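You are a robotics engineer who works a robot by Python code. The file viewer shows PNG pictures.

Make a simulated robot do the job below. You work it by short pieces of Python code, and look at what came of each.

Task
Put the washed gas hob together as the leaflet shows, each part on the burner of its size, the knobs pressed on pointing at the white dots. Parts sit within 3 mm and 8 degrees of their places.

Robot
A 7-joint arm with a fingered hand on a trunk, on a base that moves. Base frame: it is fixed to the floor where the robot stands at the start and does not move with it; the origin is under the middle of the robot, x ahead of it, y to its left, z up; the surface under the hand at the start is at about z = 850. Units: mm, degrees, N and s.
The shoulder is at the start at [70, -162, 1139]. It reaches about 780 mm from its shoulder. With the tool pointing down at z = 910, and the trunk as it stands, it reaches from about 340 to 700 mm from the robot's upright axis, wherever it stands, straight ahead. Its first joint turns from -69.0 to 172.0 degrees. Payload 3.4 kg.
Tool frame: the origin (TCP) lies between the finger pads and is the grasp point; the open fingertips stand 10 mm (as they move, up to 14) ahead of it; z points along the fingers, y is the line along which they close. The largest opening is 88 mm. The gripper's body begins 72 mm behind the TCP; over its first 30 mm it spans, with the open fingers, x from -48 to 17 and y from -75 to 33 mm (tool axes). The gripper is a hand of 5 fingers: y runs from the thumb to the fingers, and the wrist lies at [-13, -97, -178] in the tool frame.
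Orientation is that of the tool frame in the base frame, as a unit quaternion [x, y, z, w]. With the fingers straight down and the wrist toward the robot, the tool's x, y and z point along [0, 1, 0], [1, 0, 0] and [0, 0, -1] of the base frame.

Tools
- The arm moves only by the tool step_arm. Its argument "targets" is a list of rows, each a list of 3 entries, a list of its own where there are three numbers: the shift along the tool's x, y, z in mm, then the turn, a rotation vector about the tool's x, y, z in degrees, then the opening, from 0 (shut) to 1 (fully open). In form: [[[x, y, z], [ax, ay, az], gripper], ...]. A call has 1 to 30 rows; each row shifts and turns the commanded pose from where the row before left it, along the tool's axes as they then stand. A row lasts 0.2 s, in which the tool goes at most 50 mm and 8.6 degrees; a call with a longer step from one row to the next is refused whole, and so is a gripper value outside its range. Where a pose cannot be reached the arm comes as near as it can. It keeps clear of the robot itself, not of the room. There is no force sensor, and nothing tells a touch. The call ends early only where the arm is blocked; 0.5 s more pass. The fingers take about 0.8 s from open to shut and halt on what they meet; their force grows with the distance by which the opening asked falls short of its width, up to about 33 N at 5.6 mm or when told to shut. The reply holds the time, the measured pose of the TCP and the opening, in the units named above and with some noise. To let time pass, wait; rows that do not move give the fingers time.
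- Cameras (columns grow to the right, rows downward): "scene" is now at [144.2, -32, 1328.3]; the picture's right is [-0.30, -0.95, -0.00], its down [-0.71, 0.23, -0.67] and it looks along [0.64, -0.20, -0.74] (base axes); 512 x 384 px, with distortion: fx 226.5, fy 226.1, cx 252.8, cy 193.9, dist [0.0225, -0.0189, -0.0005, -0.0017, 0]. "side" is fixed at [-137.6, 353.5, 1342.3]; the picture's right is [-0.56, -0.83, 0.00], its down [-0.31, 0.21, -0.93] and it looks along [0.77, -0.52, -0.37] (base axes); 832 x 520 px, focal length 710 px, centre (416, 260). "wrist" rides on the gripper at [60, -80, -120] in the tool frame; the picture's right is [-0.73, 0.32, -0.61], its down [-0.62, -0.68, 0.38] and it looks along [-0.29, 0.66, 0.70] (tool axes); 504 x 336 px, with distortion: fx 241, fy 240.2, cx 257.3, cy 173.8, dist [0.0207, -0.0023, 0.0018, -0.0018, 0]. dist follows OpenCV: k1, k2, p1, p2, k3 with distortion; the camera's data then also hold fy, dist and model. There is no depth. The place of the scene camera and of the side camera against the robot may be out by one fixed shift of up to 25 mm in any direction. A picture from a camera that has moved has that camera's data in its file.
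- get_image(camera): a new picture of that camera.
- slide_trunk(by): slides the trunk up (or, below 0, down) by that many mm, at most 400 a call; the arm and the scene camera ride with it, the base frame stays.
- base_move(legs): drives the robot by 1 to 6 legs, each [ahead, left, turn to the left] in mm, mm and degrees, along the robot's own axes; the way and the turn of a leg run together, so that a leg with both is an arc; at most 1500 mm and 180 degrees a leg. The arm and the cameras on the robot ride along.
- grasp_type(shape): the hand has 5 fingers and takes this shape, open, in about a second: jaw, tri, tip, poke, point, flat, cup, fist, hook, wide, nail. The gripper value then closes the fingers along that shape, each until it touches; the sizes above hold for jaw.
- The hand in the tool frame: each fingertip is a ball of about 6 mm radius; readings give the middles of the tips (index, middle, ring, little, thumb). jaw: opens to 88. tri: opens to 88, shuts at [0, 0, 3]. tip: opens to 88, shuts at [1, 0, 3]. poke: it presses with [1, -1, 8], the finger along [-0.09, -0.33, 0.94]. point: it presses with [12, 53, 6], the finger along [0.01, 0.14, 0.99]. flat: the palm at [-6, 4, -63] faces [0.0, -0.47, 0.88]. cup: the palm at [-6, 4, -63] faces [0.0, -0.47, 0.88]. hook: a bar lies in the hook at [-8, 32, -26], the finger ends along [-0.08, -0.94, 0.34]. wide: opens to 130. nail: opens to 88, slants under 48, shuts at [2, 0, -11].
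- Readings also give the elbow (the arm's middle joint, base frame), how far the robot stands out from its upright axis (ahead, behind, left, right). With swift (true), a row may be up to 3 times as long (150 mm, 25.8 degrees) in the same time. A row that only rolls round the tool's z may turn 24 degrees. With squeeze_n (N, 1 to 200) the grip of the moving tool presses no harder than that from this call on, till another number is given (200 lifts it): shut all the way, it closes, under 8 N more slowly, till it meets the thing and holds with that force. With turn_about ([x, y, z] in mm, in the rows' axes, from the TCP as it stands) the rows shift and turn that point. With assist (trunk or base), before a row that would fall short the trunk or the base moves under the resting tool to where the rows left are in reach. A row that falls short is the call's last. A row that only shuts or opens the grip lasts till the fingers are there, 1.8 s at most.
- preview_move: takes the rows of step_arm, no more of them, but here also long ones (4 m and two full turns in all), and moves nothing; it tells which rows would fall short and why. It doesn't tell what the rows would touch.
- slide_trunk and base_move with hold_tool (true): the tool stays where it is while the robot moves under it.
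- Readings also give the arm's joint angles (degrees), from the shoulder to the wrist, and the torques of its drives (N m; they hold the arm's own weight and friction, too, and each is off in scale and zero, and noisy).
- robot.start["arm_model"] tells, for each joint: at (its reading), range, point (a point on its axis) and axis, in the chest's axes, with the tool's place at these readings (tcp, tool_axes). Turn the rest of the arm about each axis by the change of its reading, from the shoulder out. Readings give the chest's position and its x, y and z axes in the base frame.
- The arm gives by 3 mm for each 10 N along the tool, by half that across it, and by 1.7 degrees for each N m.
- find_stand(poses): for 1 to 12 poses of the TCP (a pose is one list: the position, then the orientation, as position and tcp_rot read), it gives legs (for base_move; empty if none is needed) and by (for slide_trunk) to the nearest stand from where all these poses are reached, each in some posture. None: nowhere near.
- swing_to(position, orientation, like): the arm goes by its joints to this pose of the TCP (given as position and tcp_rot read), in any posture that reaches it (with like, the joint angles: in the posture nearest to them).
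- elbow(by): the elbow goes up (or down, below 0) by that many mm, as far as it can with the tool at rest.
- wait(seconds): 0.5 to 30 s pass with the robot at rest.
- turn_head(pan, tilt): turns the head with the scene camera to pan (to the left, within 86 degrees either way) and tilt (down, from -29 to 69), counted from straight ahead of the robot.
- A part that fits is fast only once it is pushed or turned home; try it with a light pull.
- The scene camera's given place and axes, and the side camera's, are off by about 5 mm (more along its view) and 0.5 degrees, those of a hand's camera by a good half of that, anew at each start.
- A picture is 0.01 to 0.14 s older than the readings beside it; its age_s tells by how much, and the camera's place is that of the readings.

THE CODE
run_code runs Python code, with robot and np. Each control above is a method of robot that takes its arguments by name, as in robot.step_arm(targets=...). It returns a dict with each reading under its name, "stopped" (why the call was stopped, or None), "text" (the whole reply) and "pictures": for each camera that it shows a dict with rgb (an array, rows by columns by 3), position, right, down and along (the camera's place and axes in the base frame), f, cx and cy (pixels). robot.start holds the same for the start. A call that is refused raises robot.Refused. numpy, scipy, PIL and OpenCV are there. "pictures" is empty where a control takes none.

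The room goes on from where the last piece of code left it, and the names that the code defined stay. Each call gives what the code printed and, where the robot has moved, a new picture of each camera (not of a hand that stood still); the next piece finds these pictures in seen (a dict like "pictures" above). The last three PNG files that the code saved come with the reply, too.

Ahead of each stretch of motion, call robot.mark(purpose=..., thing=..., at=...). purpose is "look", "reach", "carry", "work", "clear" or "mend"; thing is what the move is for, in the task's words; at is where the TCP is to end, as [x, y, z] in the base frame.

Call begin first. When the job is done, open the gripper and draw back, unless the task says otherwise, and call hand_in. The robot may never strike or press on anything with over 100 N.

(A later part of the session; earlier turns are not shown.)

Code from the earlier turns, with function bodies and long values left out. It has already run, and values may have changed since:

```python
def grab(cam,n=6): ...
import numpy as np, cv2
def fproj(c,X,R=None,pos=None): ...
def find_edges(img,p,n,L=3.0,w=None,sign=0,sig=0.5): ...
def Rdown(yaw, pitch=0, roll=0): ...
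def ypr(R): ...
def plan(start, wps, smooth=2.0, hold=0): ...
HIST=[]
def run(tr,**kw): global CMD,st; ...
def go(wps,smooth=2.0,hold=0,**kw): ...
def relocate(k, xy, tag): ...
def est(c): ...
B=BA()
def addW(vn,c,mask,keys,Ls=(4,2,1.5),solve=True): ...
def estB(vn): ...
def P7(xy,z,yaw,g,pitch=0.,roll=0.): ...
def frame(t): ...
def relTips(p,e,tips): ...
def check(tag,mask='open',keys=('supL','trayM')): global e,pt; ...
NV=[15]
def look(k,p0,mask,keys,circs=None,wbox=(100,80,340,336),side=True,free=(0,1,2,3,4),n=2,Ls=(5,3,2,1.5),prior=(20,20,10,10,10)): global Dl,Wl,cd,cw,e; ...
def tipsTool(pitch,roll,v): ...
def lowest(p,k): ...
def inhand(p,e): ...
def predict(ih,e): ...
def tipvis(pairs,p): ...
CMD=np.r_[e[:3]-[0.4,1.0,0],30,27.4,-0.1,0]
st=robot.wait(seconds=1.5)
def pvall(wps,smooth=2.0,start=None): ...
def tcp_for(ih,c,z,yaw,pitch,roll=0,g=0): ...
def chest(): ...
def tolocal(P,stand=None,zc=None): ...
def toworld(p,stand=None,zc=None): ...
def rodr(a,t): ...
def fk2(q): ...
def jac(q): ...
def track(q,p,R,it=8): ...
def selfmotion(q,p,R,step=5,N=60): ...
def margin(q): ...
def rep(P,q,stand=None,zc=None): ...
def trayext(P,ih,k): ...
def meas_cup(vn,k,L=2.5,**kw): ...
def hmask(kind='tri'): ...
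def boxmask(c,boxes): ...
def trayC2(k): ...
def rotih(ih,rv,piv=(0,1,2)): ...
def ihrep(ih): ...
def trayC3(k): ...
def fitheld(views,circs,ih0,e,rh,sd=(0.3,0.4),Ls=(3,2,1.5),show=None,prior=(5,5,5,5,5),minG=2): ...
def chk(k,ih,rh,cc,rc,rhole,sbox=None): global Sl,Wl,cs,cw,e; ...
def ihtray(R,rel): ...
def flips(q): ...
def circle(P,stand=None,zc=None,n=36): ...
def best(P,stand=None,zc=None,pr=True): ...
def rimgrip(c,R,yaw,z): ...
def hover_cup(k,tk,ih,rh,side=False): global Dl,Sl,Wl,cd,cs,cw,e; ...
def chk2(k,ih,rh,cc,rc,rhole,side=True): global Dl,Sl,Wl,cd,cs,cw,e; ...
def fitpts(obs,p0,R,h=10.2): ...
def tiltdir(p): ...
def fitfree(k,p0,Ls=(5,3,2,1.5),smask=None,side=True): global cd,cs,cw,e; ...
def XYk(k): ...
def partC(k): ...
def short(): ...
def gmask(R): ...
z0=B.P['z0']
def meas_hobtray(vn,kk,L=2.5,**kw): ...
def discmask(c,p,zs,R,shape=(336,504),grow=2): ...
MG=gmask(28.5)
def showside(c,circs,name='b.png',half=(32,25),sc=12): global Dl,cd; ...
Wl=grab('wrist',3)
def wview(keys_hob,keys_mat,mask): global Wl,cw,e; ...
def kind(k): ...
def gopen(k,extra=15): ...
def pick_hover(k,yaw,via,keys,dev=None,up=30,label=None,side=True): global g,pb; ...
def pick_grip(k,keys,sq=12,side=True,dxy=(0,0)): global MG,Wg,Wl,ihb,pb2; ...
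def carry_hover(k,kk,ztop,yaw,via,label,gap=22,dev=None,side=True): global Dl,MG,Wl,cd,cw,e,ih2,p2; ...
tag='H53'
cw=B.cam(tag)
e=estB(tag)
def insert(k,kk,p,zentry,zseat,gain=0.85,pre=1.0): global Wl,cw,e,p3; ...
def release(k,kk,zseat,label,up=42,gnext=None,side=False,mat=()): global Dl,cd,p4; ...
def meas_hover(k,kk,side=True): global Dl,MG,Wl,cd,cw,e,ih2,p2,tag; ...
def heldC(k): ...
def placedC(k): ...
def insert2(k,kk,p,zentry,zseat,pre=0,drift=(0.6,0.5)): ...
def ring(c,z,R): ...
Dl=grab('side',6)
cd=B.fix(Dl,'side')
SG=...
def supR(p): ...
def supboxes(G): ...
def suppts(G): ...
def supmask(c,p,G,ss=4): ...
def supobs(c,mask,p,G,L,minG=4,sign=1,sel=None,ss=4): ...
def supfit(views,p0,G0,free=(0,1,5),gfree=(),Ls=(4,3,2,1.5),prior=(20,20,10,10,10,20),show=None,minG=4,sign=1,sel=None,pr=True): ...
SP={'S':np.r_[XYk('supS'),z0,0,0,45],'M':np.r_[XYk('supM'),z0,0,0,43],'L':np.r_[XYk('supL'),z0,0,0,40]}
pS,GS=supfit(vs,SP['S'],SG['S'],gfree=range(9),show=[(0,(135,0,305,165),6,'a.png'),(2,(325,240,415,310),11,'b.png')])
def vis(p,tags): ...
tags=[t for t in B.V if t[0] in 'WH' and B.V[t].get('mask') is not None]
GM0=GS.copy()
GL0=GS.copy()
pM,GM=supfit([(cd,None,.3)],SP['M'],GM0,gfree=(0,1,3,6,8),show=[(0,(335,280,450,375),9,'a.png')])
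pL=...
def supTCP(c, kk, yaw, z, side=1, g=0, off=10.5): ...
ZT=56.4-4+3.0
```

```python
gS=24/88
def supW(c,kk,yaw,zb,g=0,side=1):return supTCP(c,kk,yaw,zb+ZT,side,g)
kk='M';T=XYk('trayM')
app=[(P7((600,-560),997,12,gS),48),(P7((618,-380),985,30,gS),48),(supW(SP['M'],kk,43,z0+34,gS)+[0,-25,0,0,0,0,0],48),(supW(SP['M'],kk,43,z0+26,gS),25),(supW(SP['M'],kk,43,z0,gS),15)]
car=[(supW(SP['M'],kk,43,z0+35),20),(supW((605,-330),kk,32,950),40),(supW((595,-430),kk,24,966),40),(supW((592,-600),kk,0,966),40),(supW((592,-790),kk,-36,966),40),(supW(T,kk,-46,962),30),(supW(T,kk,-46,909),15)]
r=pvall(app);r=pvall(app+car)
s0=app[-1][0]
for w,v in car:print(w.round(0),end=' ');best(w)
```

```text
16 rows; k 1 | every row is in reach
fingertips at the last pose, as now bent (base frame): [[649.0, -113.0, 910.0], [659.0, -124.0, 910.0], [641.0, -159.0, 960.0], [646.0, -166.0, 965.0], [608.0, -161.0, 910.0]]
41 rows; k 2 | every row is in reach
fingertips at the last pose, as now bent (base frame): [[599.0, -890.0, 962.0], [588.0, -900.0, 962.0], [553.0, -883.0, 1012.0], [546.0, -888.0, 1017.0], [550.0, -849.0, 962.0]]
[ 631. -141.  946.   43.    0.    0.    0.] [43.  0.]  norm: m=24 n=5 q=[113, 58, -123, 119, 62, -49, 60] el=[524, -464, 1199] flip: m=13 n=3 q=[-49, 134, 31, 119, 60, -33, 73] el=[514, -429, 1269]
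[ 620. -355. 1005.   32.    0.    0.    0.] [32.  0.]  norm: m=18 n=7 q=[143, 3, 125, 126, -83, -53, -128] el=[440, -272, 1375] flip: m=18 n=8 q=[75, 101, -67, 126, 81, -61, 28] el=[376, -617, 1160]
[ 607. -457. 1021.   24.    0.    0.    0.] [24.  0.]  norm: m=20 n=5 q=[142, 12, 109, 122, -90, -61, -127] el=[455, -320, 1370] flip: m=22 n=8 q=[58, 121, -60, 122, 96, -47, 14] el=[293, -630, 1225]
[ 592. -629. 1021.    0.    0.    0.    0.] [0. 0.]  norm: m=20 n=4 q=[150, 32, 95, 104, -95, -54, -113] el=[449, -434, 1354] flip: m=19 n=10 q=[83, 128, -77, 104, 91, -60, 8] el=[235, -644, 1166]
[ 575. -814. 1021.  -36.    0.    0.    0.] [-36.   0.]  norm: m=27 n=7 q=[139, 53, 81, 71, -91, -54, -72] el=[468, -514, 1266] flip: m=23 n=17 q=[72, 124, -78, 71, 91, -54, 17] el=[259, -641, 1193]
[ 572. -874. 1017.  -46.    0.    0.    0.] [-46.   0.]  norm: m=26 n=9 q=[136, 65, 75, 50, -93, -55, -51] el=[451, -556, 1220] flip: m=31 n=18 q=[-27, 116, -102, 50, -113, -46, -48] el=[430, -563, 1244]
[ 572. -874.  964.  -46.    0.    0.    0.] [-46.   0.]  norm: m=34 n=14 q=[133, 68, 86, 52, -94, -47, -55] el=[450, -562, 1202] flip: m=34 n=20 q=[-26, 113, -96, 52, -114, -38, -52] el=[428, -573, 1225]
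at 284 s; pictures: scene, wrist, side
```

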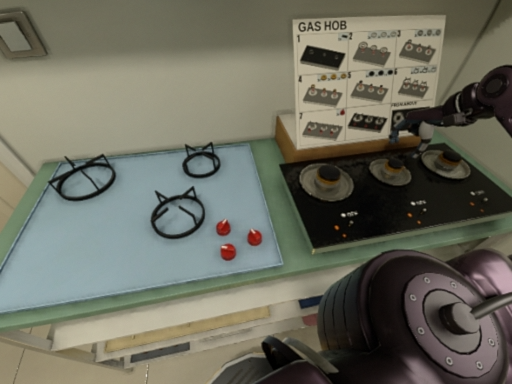

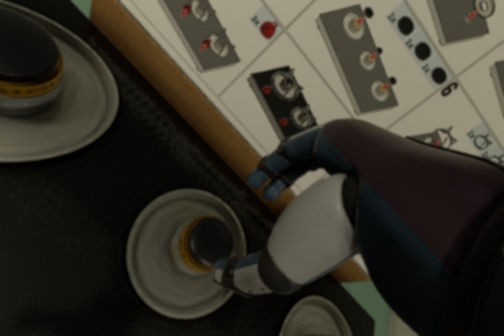

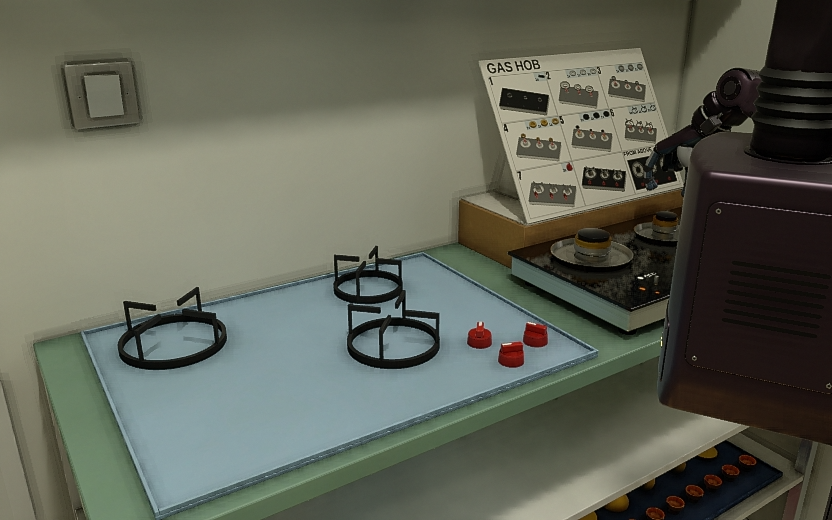

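```python
ZT=54.7
def smask(gw):
    m=gmask(gw/2+1);return m
def sup_look(kk,p0,keys,free=(0,1,5),side=True,gw=None,wbox=(60,90,330,336),prior=(20,20,10,10,10,20),Ls=(4,3,2,1.5)):
    global e,Wl,Dl,cw,cd,MG
    Wl=grab('wrist',2);MG=smask(st['gripper_width'] if gw is None else gw)
    tag='W%d'%NV[0];NV[0]+=1
    addW(tag,Wl,MG,keys);e=estB(tag);cw=B.cam(tag);print(tag,'pose',e,'dev',e-CMD[:6],'raw dev',est(Wl)-CMD[:6])
    vs=[(cw,MG,.4)];sh=[(0,wbox,4,'a.png')]
    if side:
        Dl=grab('side',2);cd=B.fix(Dl,'side');u=fproj(cd,p0[:3]+[0,0,35])[0].astype(int)
        vs.append((cd,handmask(cd),.3));sh.append((1,(max(u[0]-65,0),max(u[1]-60,0),u[0]+65,u[1]+50),8,'b.png'))
    p,_=supfit(vs,p0,SG[kk],free=free,show=sh,prior=prior,Ls=Ls);suprep(kk,p);return p
def handmask(c):
    m=np.zeros(c['rgb'].shape[:2],np.uint8);Rt=Rdown(*e[3:6]);y=st['gripper_width']/2+6
    for pts in ([(7,y,3),(7,y+10,-18),(8,y+20,-40),(9,25,-75),(0,-40,-120)],[(-7,y,3),(-7,y+10,-18),(-7,y+20,-40),(-9,25,-75)],[(0,-y,3),(0,-y-10,-18),(2,-y-18,-40),(3,-35,-75)],[(-22,-6,-47),(-25,20,-50),(-32,-6,-52),(-30,0,-90)]):
        for a,b in zip(pts[:-1],pts[1:]):
            for t in np.linspace(0,1,10):
                q=np.array(a)*(1-t)+np.array(b)*t;X=e[:3]+Rt@q;u=fproj(c,X)[0];d=(X-c['position'])@c['along']
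                cv2.circle(m,(int(u[0]),int(u[1])),int((9+max(0,-q[2])*.2)*c['f']/d+1),1,-1)
    return m>0
def supih(p,e):
    Rt=Rdown(*e[3:6]);return Rt.T@(p[:3]-e[:3]),Rt.T@supR(p)
def suppose(ih,e):
    Rt=Rdown(*e[3:6]);Q=Rt@ih[1];n=Q[:,2];ax=np.cross([0,0,1],n);rv=np.degrees(ax/(np.linalg.norm(ax)+1e-12)*np.arccos(np.clip(n[2],-1,1)))
    Z=frame(rv[:2]).T@Q;return np.r_[e[:3]+Rt@ih[0],rv[:2],np.degrees(np.arctan2(Z[1,0],Z[0,0]))]
def suprep(kk,p):
    v,Q=supih(p,e);n=Q[:,2];Tw=e[:3]+np.array([st['fingertips'][i] for i in(0,1,4)])@Rdown(*e[3:6]).T
    print('ring in tool',v.round(1),'rel pitch',np.degrees(np.arctan2(n[1],-n[2])).round(1),'rel roll',np.degrees(np.arcsin(n[0])).round(1),'rel yaw',((p[5]-e[3]+45)%90-45).round(1))
    print('tips in part frame',((Tw-p[:3])@supR(p)).round(1).tolist())
DV=np.r_[0.5,1.0,1.2,0.1,0,0,0]
H=supW(SP['M'],kk,43,z0+26,gS)-DV
robot.mark(purpose='reach',thing='medium pan support',at=list(supW(SP['M'],kk,43,z0)[:3]))
go(app[:2]+[(H+[0,-22,10,0,0,0,0],48),(H,22)],smooth=2.0);print(short())
ps=sup_look('M',SP['M'],['supS','supL','supM','knob1'])
```

```text
rows 15 t 287.7 cmd [ 630.5  -142.17  935.45   42.9     0.      0.      0.27] meas-cmd [0.9  1.17 1.95 0.18 0.16 0.2 ] w 24.9 q [87.3, 61.2, -90.7, 118.5, 59.1, -62.6, 51.8] el [526.7, -473.7, 1127.5] tq [10.4, 0.0, 4.86, 0.37, -0.19, 0.26, 0.06]
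  tips [[7.4, 18.0, 2.8], [-6.3, 17.8, 3.3], [-0.2, -19.0, 2.3]]
[]
W92 pose [ 631.52 -141.82  937.21   42.96    0.12    0.05] dev [1.02 0.35 1.76 0.06 0.12 0.05] raw dev [0.02 0.73 2.06 0.03 0.09 0.11]
supfit [ 611.1  -119.74  855.95    0.      0.     43.01] G  n 818 med 0.58 sd [0.05 0.04 0.08]
ring in tool [30.  -0.1 81.3] rel pitch 0.1 rel roll 0.1 rel yaw 0.0
tips in part frame [[17.9, -22.7, 78.5], [17.7, -36.4, 78.0], [-19.1, -30.3, 78.9]]
at 288 s; pictures: scene, wrist, side, a.png, b.png
```

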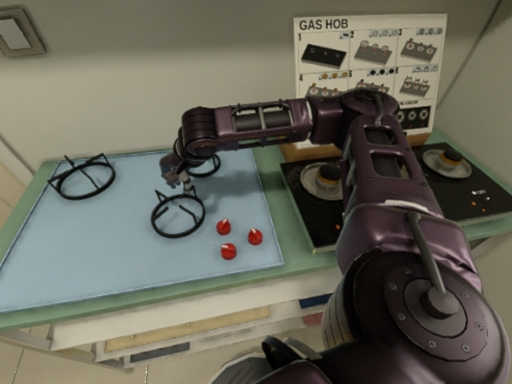

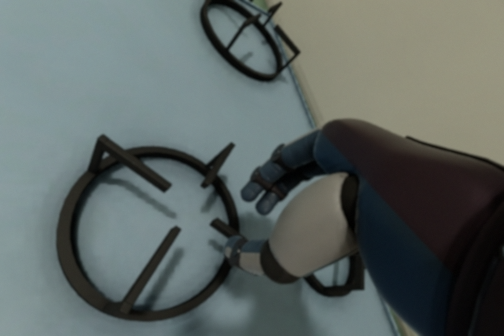

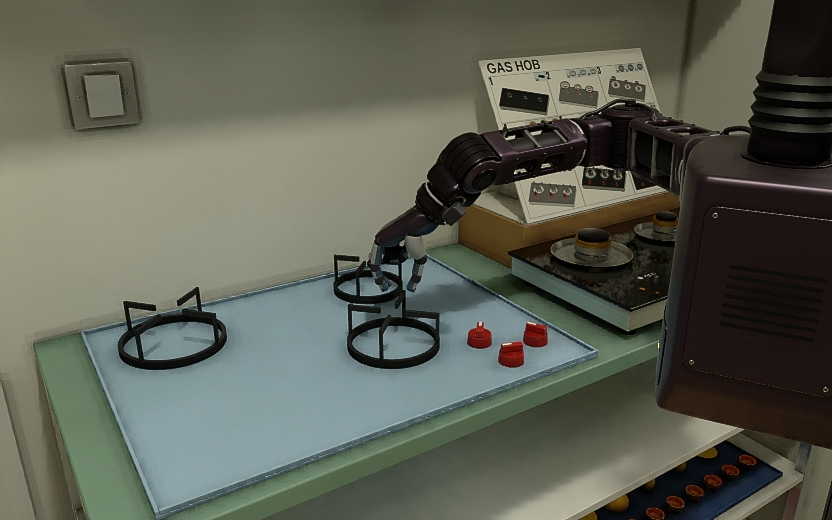

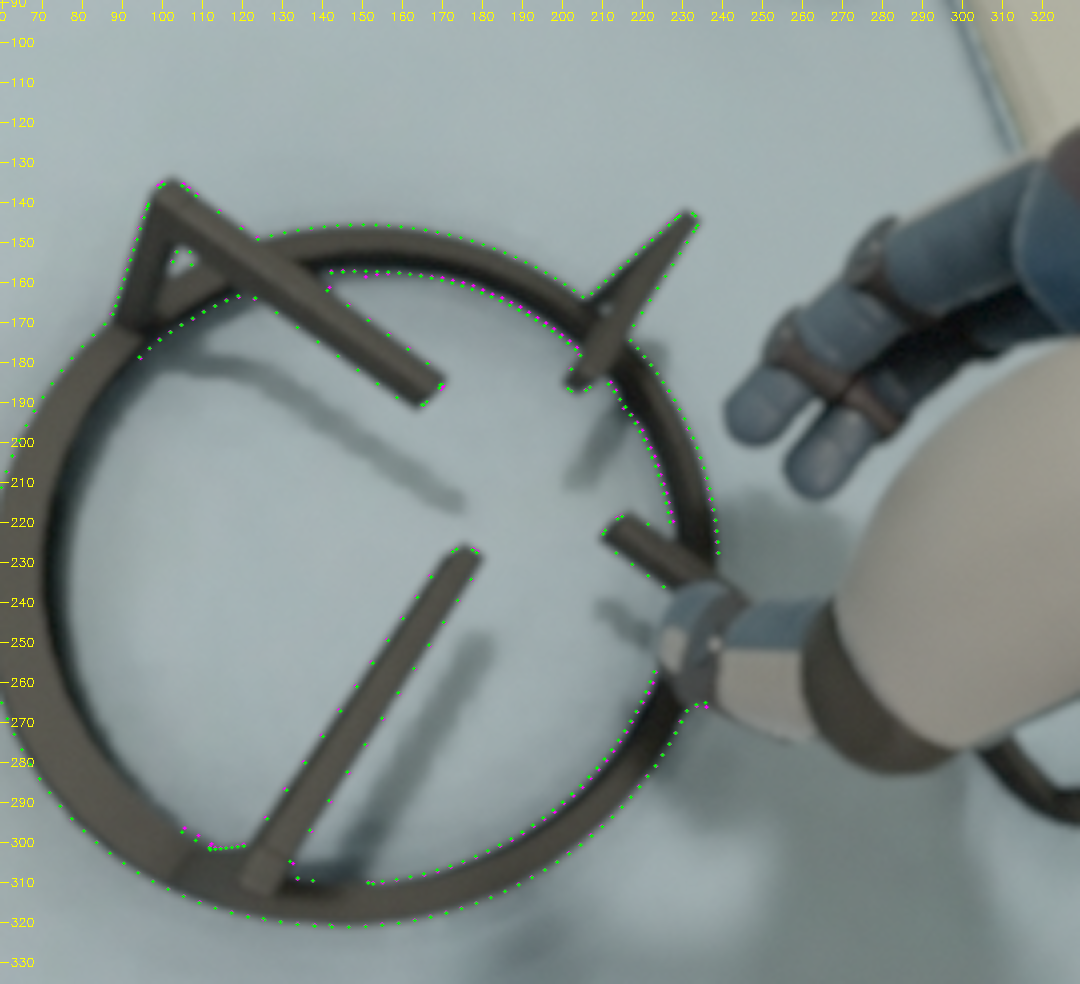

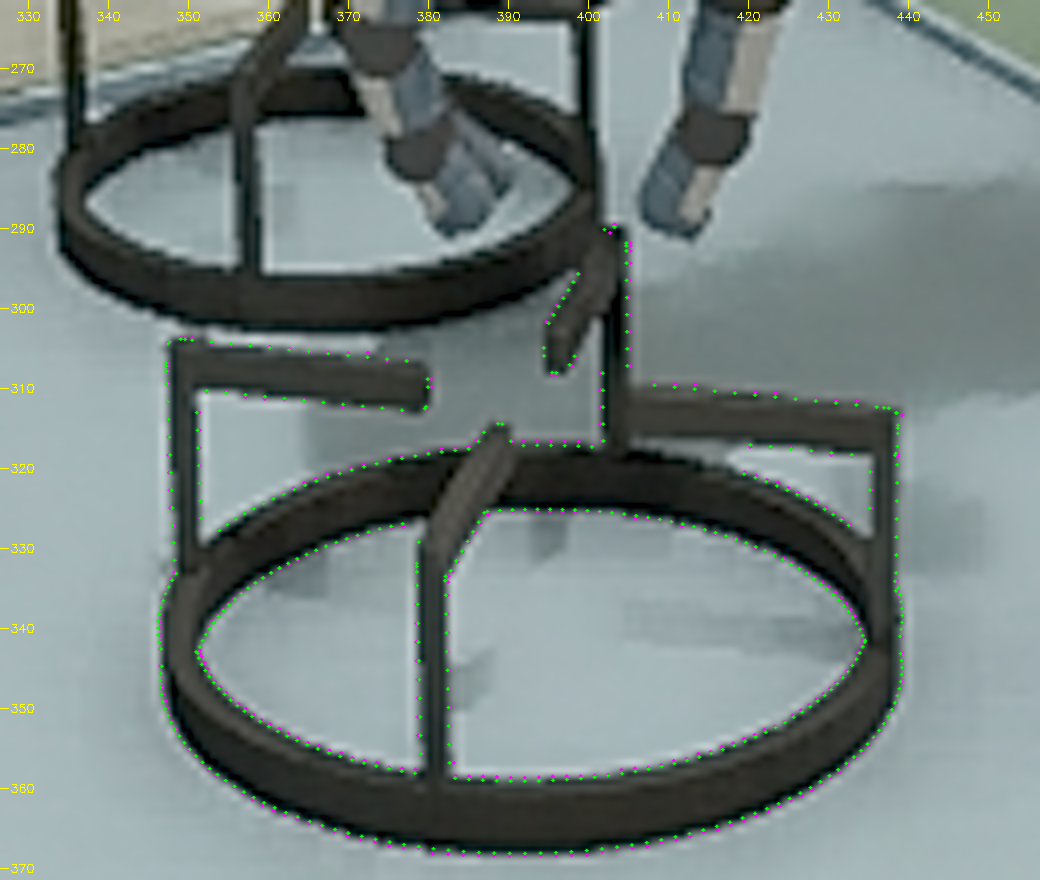

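```python
def sup_grip(kk,p,keys,sq=22,side=1,dz=0.4,dy=0.8,sidecam=True):
    global ps,ihs
    DEV=np.r_[e-CMD[:6],0];yaw=e[3]+((p[5]-e[3]+45)%90-45)
    G=supW(p,kk,yaw,z0+dz,CMD[6],side);G[:2]+=dy*np.array([np.cos(np.radians(yaw)),np.sin(np.radians(yaw))]);G-=DEV
    G2=G.copy();G2[6]=0
    run(np.vstack([plan(CMD,[(G,12)],1.0),[G2,G2]]),squeeze_n=sq)
    relocate('sup'+kk,p[:2],'mat')
    ps=sup_look(kk,p,keys,free=(0,1,2,3,4,5),side=sidecam);ihs=supih(ps,e)
sup_grip('M',ps,['supS','supL','knob1'])
```

```text
rows 6 t 290.9 cmd [ 630.52 -140.82  909.29   42.95   -0.12   -0.05    0.  ] meas-cmd [1.28 1.12 1.71 0.02 0.22 0.1 ] w 0.7 q [83.7, 60.7, -91.7, 117.9, 54.7, -60.2, 53.5] el [526.1, -469.9, 1113.6] tq [10.54, -0.34, 5.03, 0.66, -0.23, 0.31, 0.09]
  tips [[8.2, 4.2, 2.8], [-7.5, 3.4, 3.8], [0.5, -8.7, 1.7]]
W93 pose [ 631.08 -140.7   910.93   42.94    0.15    0.01] dev [ 0.56  0.13  1.64 -0.01  0.27  0.06] raw dev [ 0.28 -0.17  1.06 -0.03  0.23  0.06]
supfit [ 610.23 -120.83  856.2    -0.11   -0.03   42.01] G  n 761 med 0.56 sd [0.05 0.04 0.08 0.08 0.08 0.08]
ring in tool [28.7 -1.9 54.7] rel pitch 0.2 rel roll 0.1 rel yaw -0.9
tips in part frame [[6.2, -20.6, 51.9], [5.7, -36.3, 50.9], [-6.6, -28.5, 53.0]]
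at 291 s; pictures: scene, wrist, side, a.png, b.png
```

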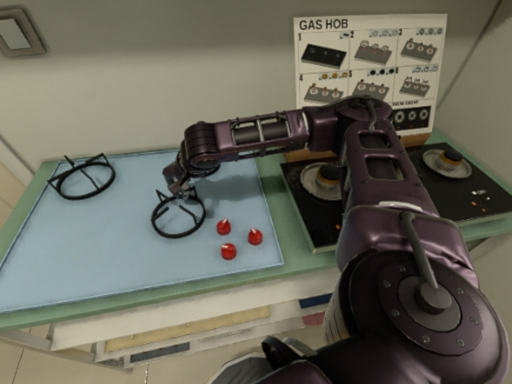

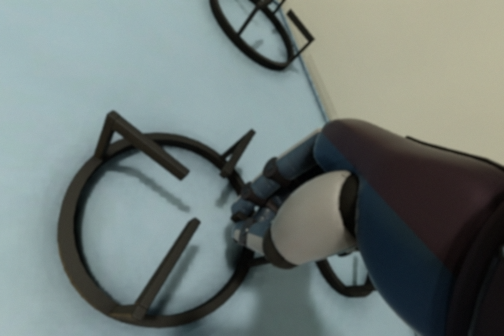

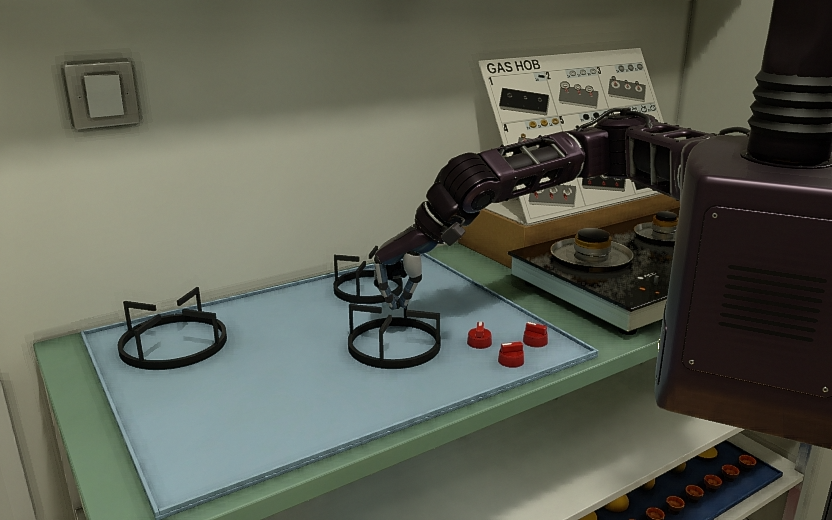

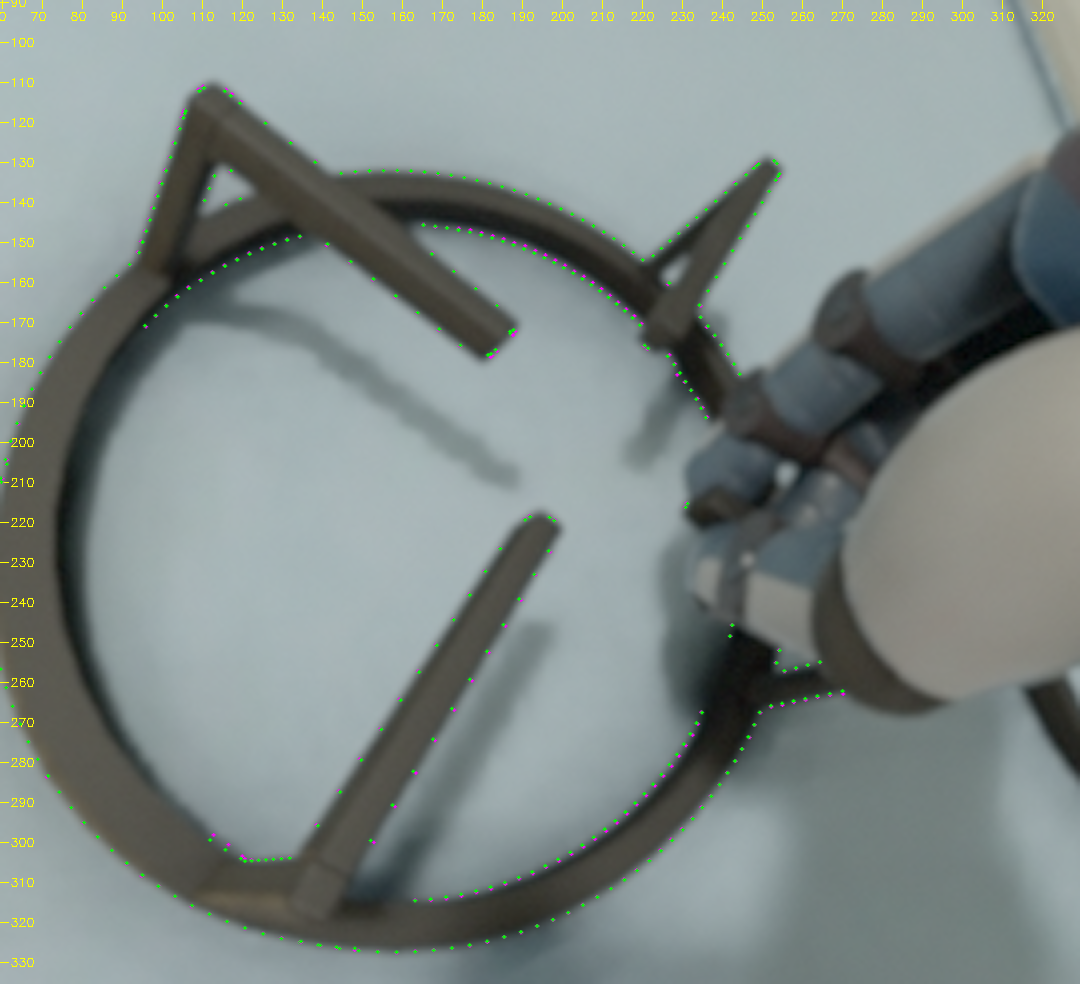

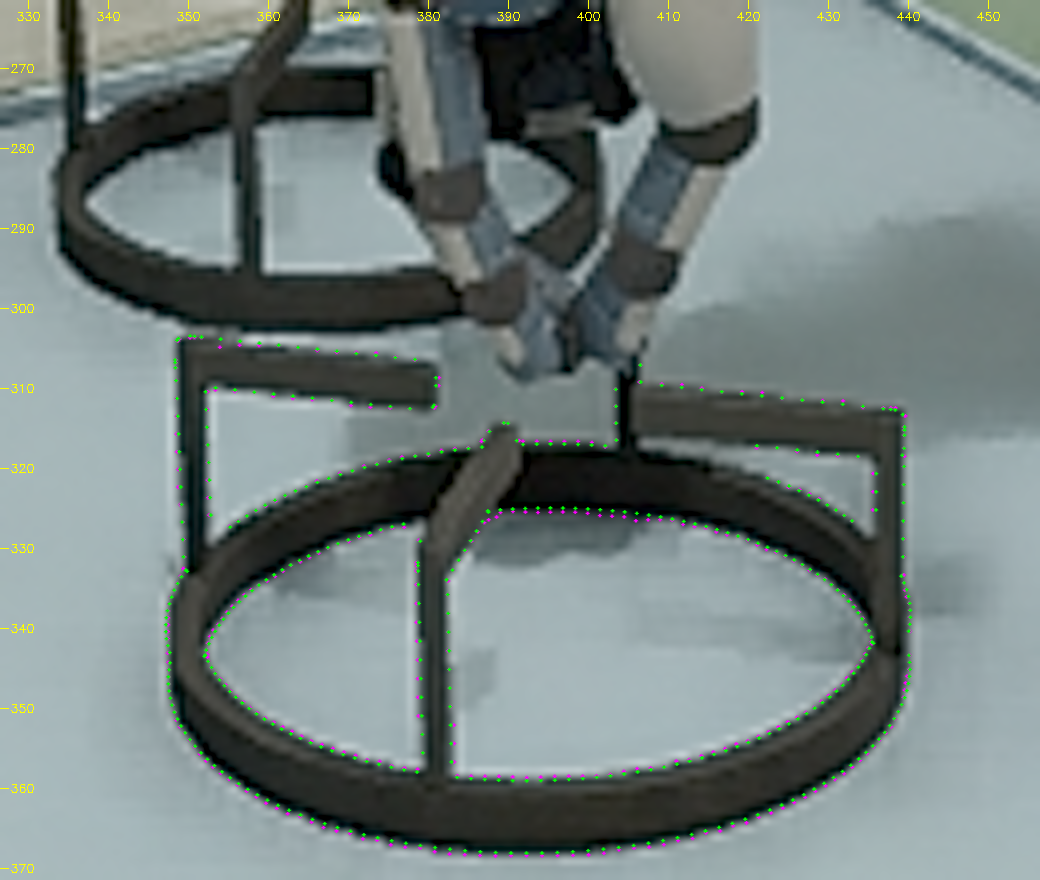

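```python
robot.mark(purpose='carry',thing='medium pan support',at=list(supW(T,kk,-46,909)[:3]))
U=CMD.copy();U[2]+=32;U[1]-=4
go([(U,12)],smooth=1.5)
e=est(grab('wrist',1))
ps=sup_look(kk,suppose(ihs,e),['supS','supL','knob1'],free=(0,1,2,3,4,5),Ls=(8,5,3,2,1.5));ihs=supih(ps,e)
```

```text
rows 5 t 292.3 cmd [ 630.52 -144.82  941.29   42.95   -0.12   -0.05    0.  ] meas-cmd [1.48 0.52 2.61 0.02 0.33 0.15] w 0.5 q [87.2, 61.7, -89.4, 118.8, 59.9, -63.6, 50.9] el [524.9, -476.9, 1127.6] tq [11.2, 0.13, 5.7, 0.3, -0.22, 0.38, 0.07]
  tips [[8.2, 4.2, 2.8], [-7.5, 3.4, 3.8], [0.5, -8.7, 1.7]]
W94 pose [ 631.95 -144.84  942.98   43.07    0.04    0.01] dev [ 1.42 -0.01  1.69  0.12  0.16  0.07] raw dev [ 1.76 -0.46  1.55  0.09  0.13  0.03]
supfit [ 612.69 -129.99  885.48   -5.25   -2.08   42.8 ] G  n 758 med 0.57 sd [0.05 0.05 0.08 0.08 0.08 0.07]
ring in tool [24.  -4.  57.5] rel pitch 2.1 rel roll 5.3 rel yaw -0.3
tips in part frame [[6.3, -20.7, 53.3], [5.6, -36.3, 50.8], [-6.6, -28.5, 53.2]]
at 292 s; pictures: scene, wrist, side, a.png, b.png
```

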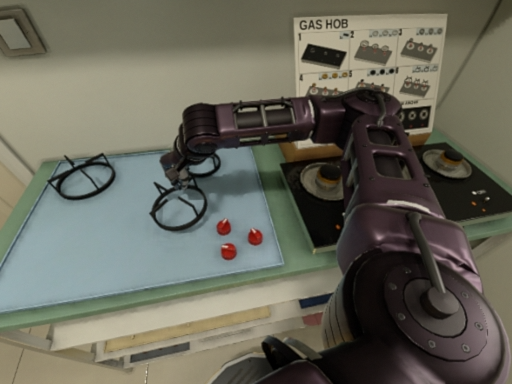

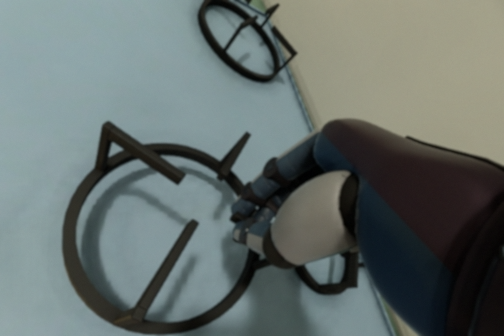

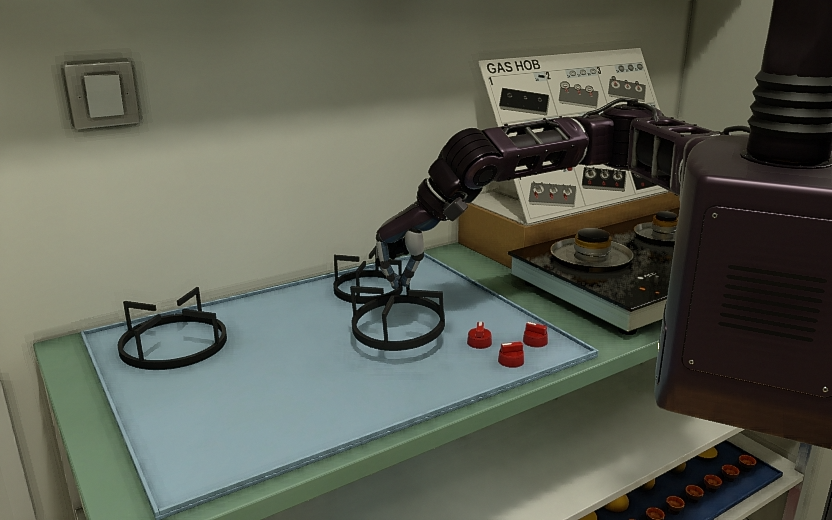

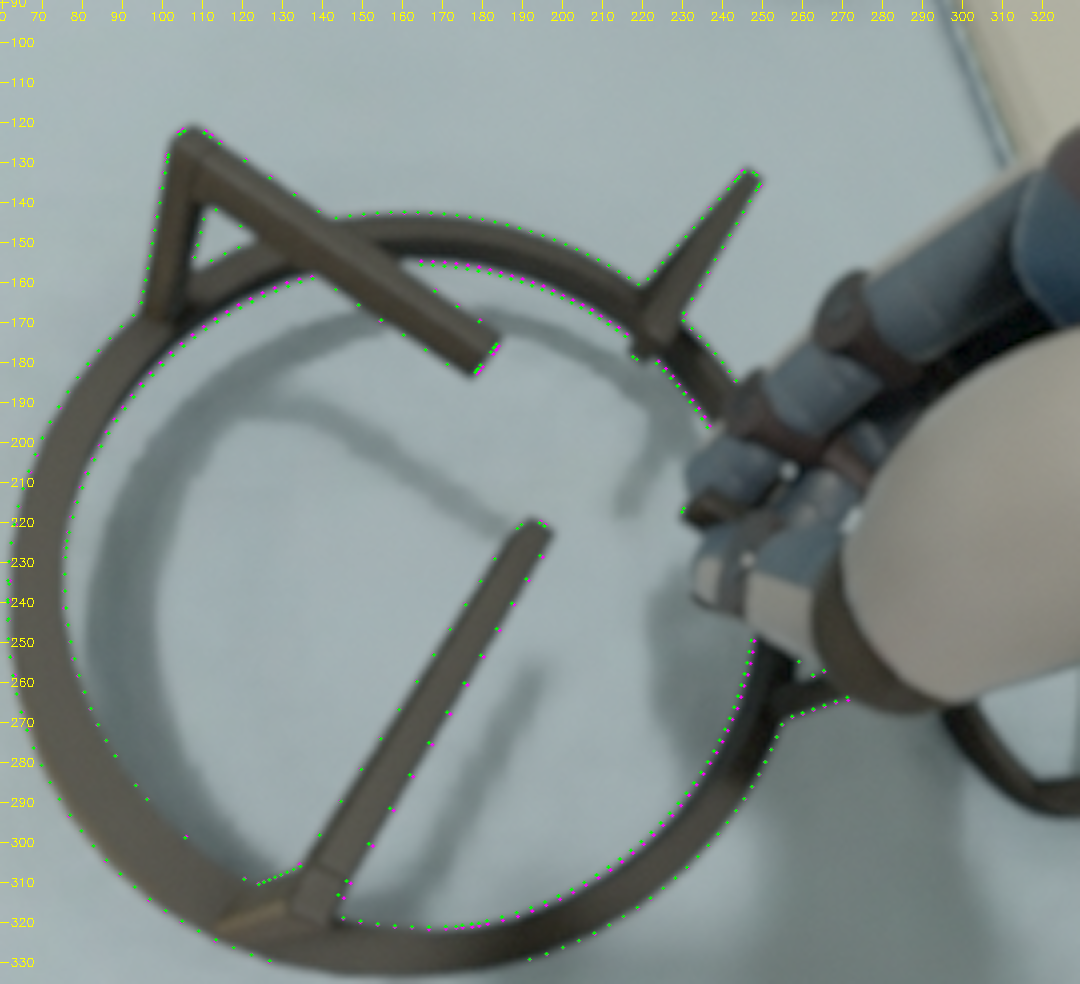

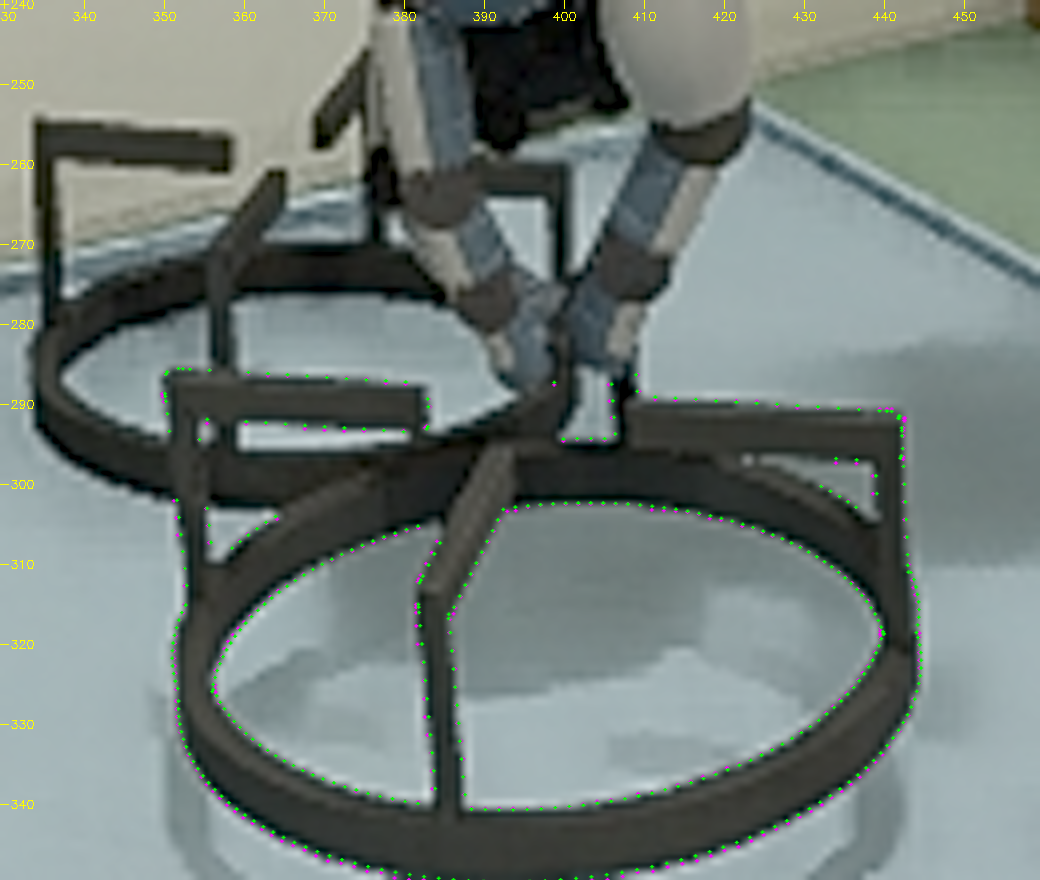

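```python
r_=robot.get_image(camera='wrist');print(r_.get('time'),r_.get('fingertips'))
Wl=grab('wrist',2);c2=B.fix(Wl,'wrist');e2=est(Wl)
p_,_=supfit([(c2,MG,.4)],suppose(ihs,e2),SG[kk],free=range(6));e_=e;e=e2;suprep(kk,p_);e=e_
```

```text
None None
supfit [ 612.98 -130.57  885.9    -5.34   -2.1    42.85] G  n 371 med 0.8 sd [0.06 0.07 0.16 0.13 0.13 0.11]
ring in tool [24.  -4.1 56.9] rel pitch 2.1 rel roll 5.3 rel yaw -0.2
tips in part frame [[6.4, -20.7, 52.7], [5.7, -36.2, 50.2], [-6.5, -28.5, 52.6]]
at 292 s; pictures: none, as the robot has not moved
```

```python
_fe=find_edges
def find_edges(im,a,n,L,w,sign):
    if sign!=0:return _fe(im,a,n,L,w,sign)
    q1,g1,o1=_fe(im,a,n,L,w,1);q2,g2,o2=_fe(im,a,n,L,w,-1);g1=np.where(o1,g1,0);g2=np.where(o2,g2,0);b=g1>=g2
    return np.where(b[:,None],q1,q2),np.where(b,g1,g2),np.where(b,o1,o2)
def sup_tcp(ih,c,z,h,tilt=(0,0),g=0):
    Rt=supR(np.r_[0,0,0,tilt,h])@ih[1].T;return np.r_[np.r_[c[:2],z]-Rt@ih[0],ypr(Rt),g]
def sup_hob(kk,p0,side=False,Ls=(5,3,2,1.5),wbox=(30,90,330,336),free=range(6)):
    global e,cw,Wl,MG,ps,ihs,cd,Dl,tag
    Wl=grab('wrist',3);e=est(Wl);cw=B.fix(Wl,'wrist');MG=smask(st['gripper_width'])
    p=suppose(ihs,e) if p0 is None else p0
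    p,_=supfit([(cw,MG,.4)],p,SG[kk],free=free,sign=0,minG=2.5,Ls=Ls,prior=(10,10,5,5,5,5),pr=False);ih=supih(p,e)
    m=cv2.dilate(supmask(cw,p,SG[kk],1),np.ones((5,5),np.uint8))>0
    tag='H%d'%NV[0];NV[0]+=1
    B.addview(tag,Wl,'wrist',0.7,0.08);B.V[tag]['mask']=MG|m
    for L in (3,2,1.5):meas_hobtray(tag,kk,L);B.solve(it=2,verbose=False)
    cw=B.cam(tag);e=estB(tag);print(tag,'dev',e-CMD[:6],'raw',est(Wl)-CMD[:6]);B.show(tag,wbox,4,'c.png')
    vs=[(cw,MG,.4)];sh=[(0,wbox,4,'a.png')]
    ps,_=supfit(vs,suppose(ih,e),SG[kk],free=free,sign=0,minG=2.5,Ls=(2,1.5),prior=(10,10,5,5,5,5),show=sh)
    ihs=supih(ps,e);suprep(kk,ps);print('ring-tray',ps[:2]-XYk('tray'+kk),'above hob',(ps[2]-B.P['zh']).round(1))
DH=np.r_[0.8,0.4,0.8,0.1,0,0,0]
T=XYk('trayM');h0=ps[5]
w=[(sup_tcp(ihs,(608,-230),925,38),30),(sup_tcp(ihs,(602,-340),960,31),38),(sup_tcp(ihs,(595,-430),970,24),40),(sup_tcp(ihs,(592,-600),970,0),40),(sup_tcp(ihs,(592,-800),970,-38),38),(sup_tcp(ihs,T,964,-46.1)-DH,28),(sup_tcp(ihs,T,936,-46.1)-DH,16)]
for a,v in w:print(a.round(1))
r=pvall(w+[(sup_tcp(ihs,T,909,-46.1),10)])
```

```text
[ 627.6 -251.7  980.2   38.4    2.1    5.3    0. ]
[ 618.8 -364.  1015.2   31.4    2.1    5.3    0. ]
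[ 608.7 -455.8 1025.2   24.4    2.1    5.3    0. ]
[ 594.  -629.2 1025.2    0.4    2.1    5.3    0. ]
[ 575.6 -824.2 1025.2  -37.6    2.1    5.3    0. ]
[ 572.2 -876.1 1018.4  -45.8    2.1    5.3    0. ]
[ 572.2 -876.1  990.4  -45.8    2.1    5.3    0. ]
27 rows; k 1 | every row is in reach
fingertips at the last pose, as now bent (base frame): [[583.0, -871.0, 963.0], [571.0, -882.0, 962.0], [551.0, -887.0, 1017.0], [543.0, -893.0, 1021.0], [569.0, -868.0, 963.0]]
at 292 s; pictures: scene, wrist, side
```

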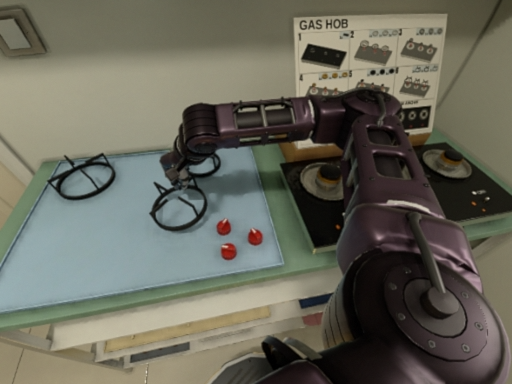

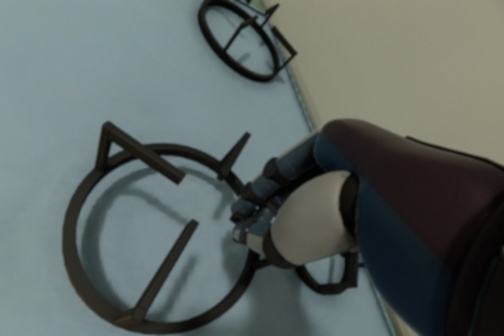

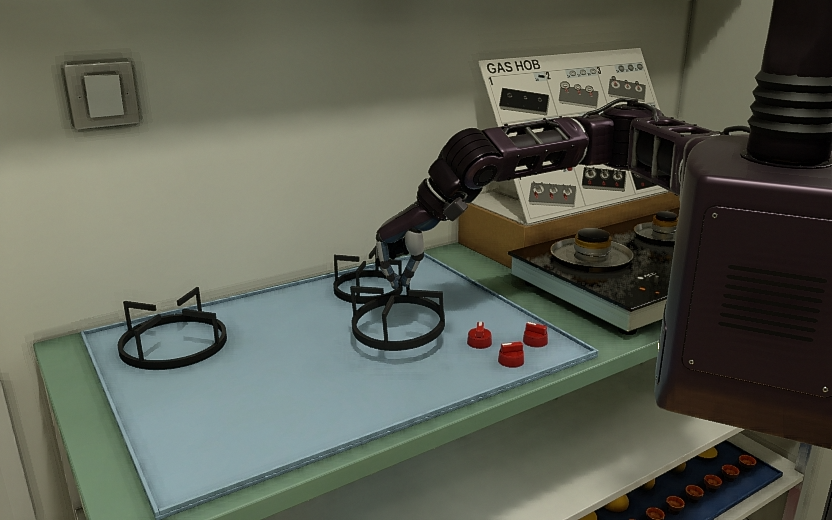

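```python
go([(sup_tcp(ihs,(628,-235),925,38),28)],smooth=1.5)
e=est(grab('wrist',1))
ps=sup_look(kk,suppose(ihs,e),['supS','supL'],free=(0,1,2,3,4,5),Ls=(6,4,3,2,1.5));ihs=supih(ps,e)
```

```text
rows 6 t 294.0 cmd [ 647.56 -256.73  980.16   38.36    2.11    5.27    0.  ] meas-cmd [ 0.84  1.93  0.94 -0.01  0.01  0.08] w 0.5 q [88.5, 83.0, -84.0, 120.1, 75.6, -58.0, 34.8] el [457.1, -568.2, 1138.4] tq [7.22, -0.78, 5.48, 0.19, -0.16, 0.53, 0.16]
  tips [[8.2, 4.2, 2.8], [-7.5, 3.4, 3.8], [0.5, -8.7, 1.7]]
Traceback (most recent call last):
  File "code161", line 8, in sup_look
    addW(tag,Wl,MG,keys);e=estB(tag);cw=B.cam(tag);print(tag,'pose',e,'dev',e-CMD[:6],'raw dev',est(Wl)-CMD[:6])
    ~~~~^^^^^^^^^^^^^^^^
  File "code26", line 11, in addW
    for k in keys: meas_part(vn,k,L=L)
                   ~~~~~~~~~^^^^^^^^^^
  File "code9", line 143, in meas_part
    m('.top','hs',R,'far',w=GRAY,sign=1);m('.bot',0.,R,'near',w=GRAY,sign=1)
    ~^^^^^^^^^^^^^^^^^^^^^^^^^^^^^^^^^^^
  File "code9", line 132, in <lambda>
    x,y=pos or (k+'.x',k+'.y');R=k+'.R';r=k+'.r';m=lambda key,zz,rr,side,**a:B.measure(vn,k+tag+key,[x,y,[z,zz],rr],side,L,**{**a,**kw})
                                                                             ~~~~~~~~~^^^^^^^^^^^^^^^^^^^^^^^^^^^^^^^^^^^^^^^^^^^^^^^^^^
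TypeError: find_edges() takes 6 positional arguments but 7 were given
at 294 s; pictures: scene, wrist, side
```

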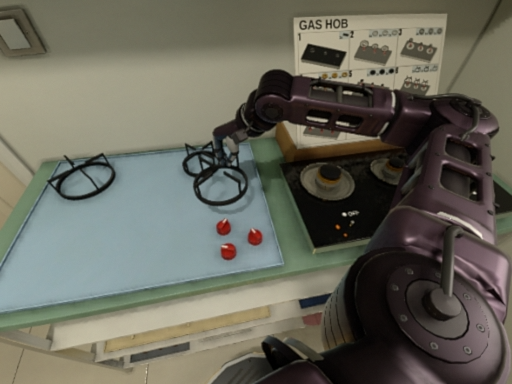

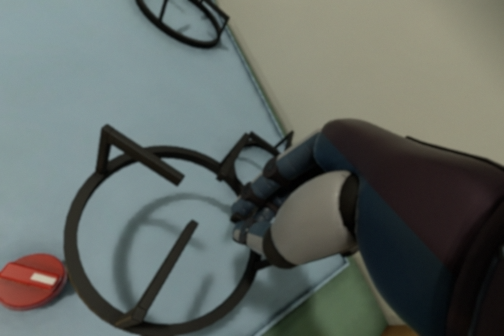

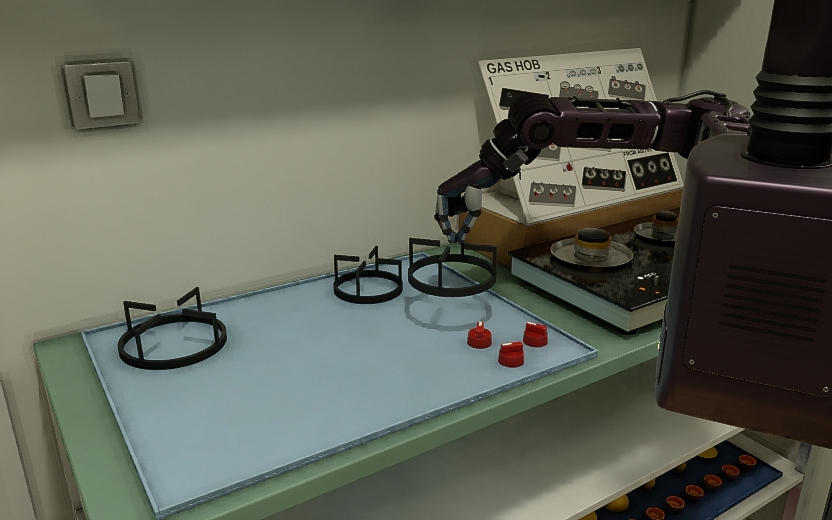

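```python
def find_edges(im,a,n,L,w,sign,*ar,**kw):
    if sign!=0 or ar or kw:return _fe(im,a,n,L,w,sign,*ar,**kw)
    q1,g1,o1=_fe(im,a,n,L,w,1);q2,g2,o2=_fe(im,a,n,L,w,-1);g1=np.where(o1,g1,0);g2=np.where(o2,g2,0);b=g1>=g2
    return np.where(b[:,None],q1,q2),np.where(b,g1,g2),np.where(b,o1,o2)
ps=sup_look(kk,suppose(ihs,e),['supL'],free=(0,1,2,3,4,5),Ls=(6,4,3,2,1.5));ihs=supih(ps,e)
cK1=dict(cw)
```

```text
W96 pose [ 647.88 -256.24  982.03   38.29    1.98    5.35] dev [ 0.32  0.49  1.87 -0.07 -0.14  0.08] raw dev [ 0.31  0.69  1.9  -0.06 -0.11  0.09]
supfit [ 628.67 -235.87  926.19   -1.41   -0.41   38.12] G  n 796 med 0.75 sd [0.05 0.06 0.08 0.08 0.08 0.07]
ring in tool [22.6 -4.5 58.1] rel pitch 2.5 rel roll 6.7 rel yaw -0.2
tips in part frame [[6.3, -20.7, 53.6], [5.6, -36.2, 50.7], [-6.6, -28.5, 53.2]]
at 294 s; pictures: a.png, b.png
```

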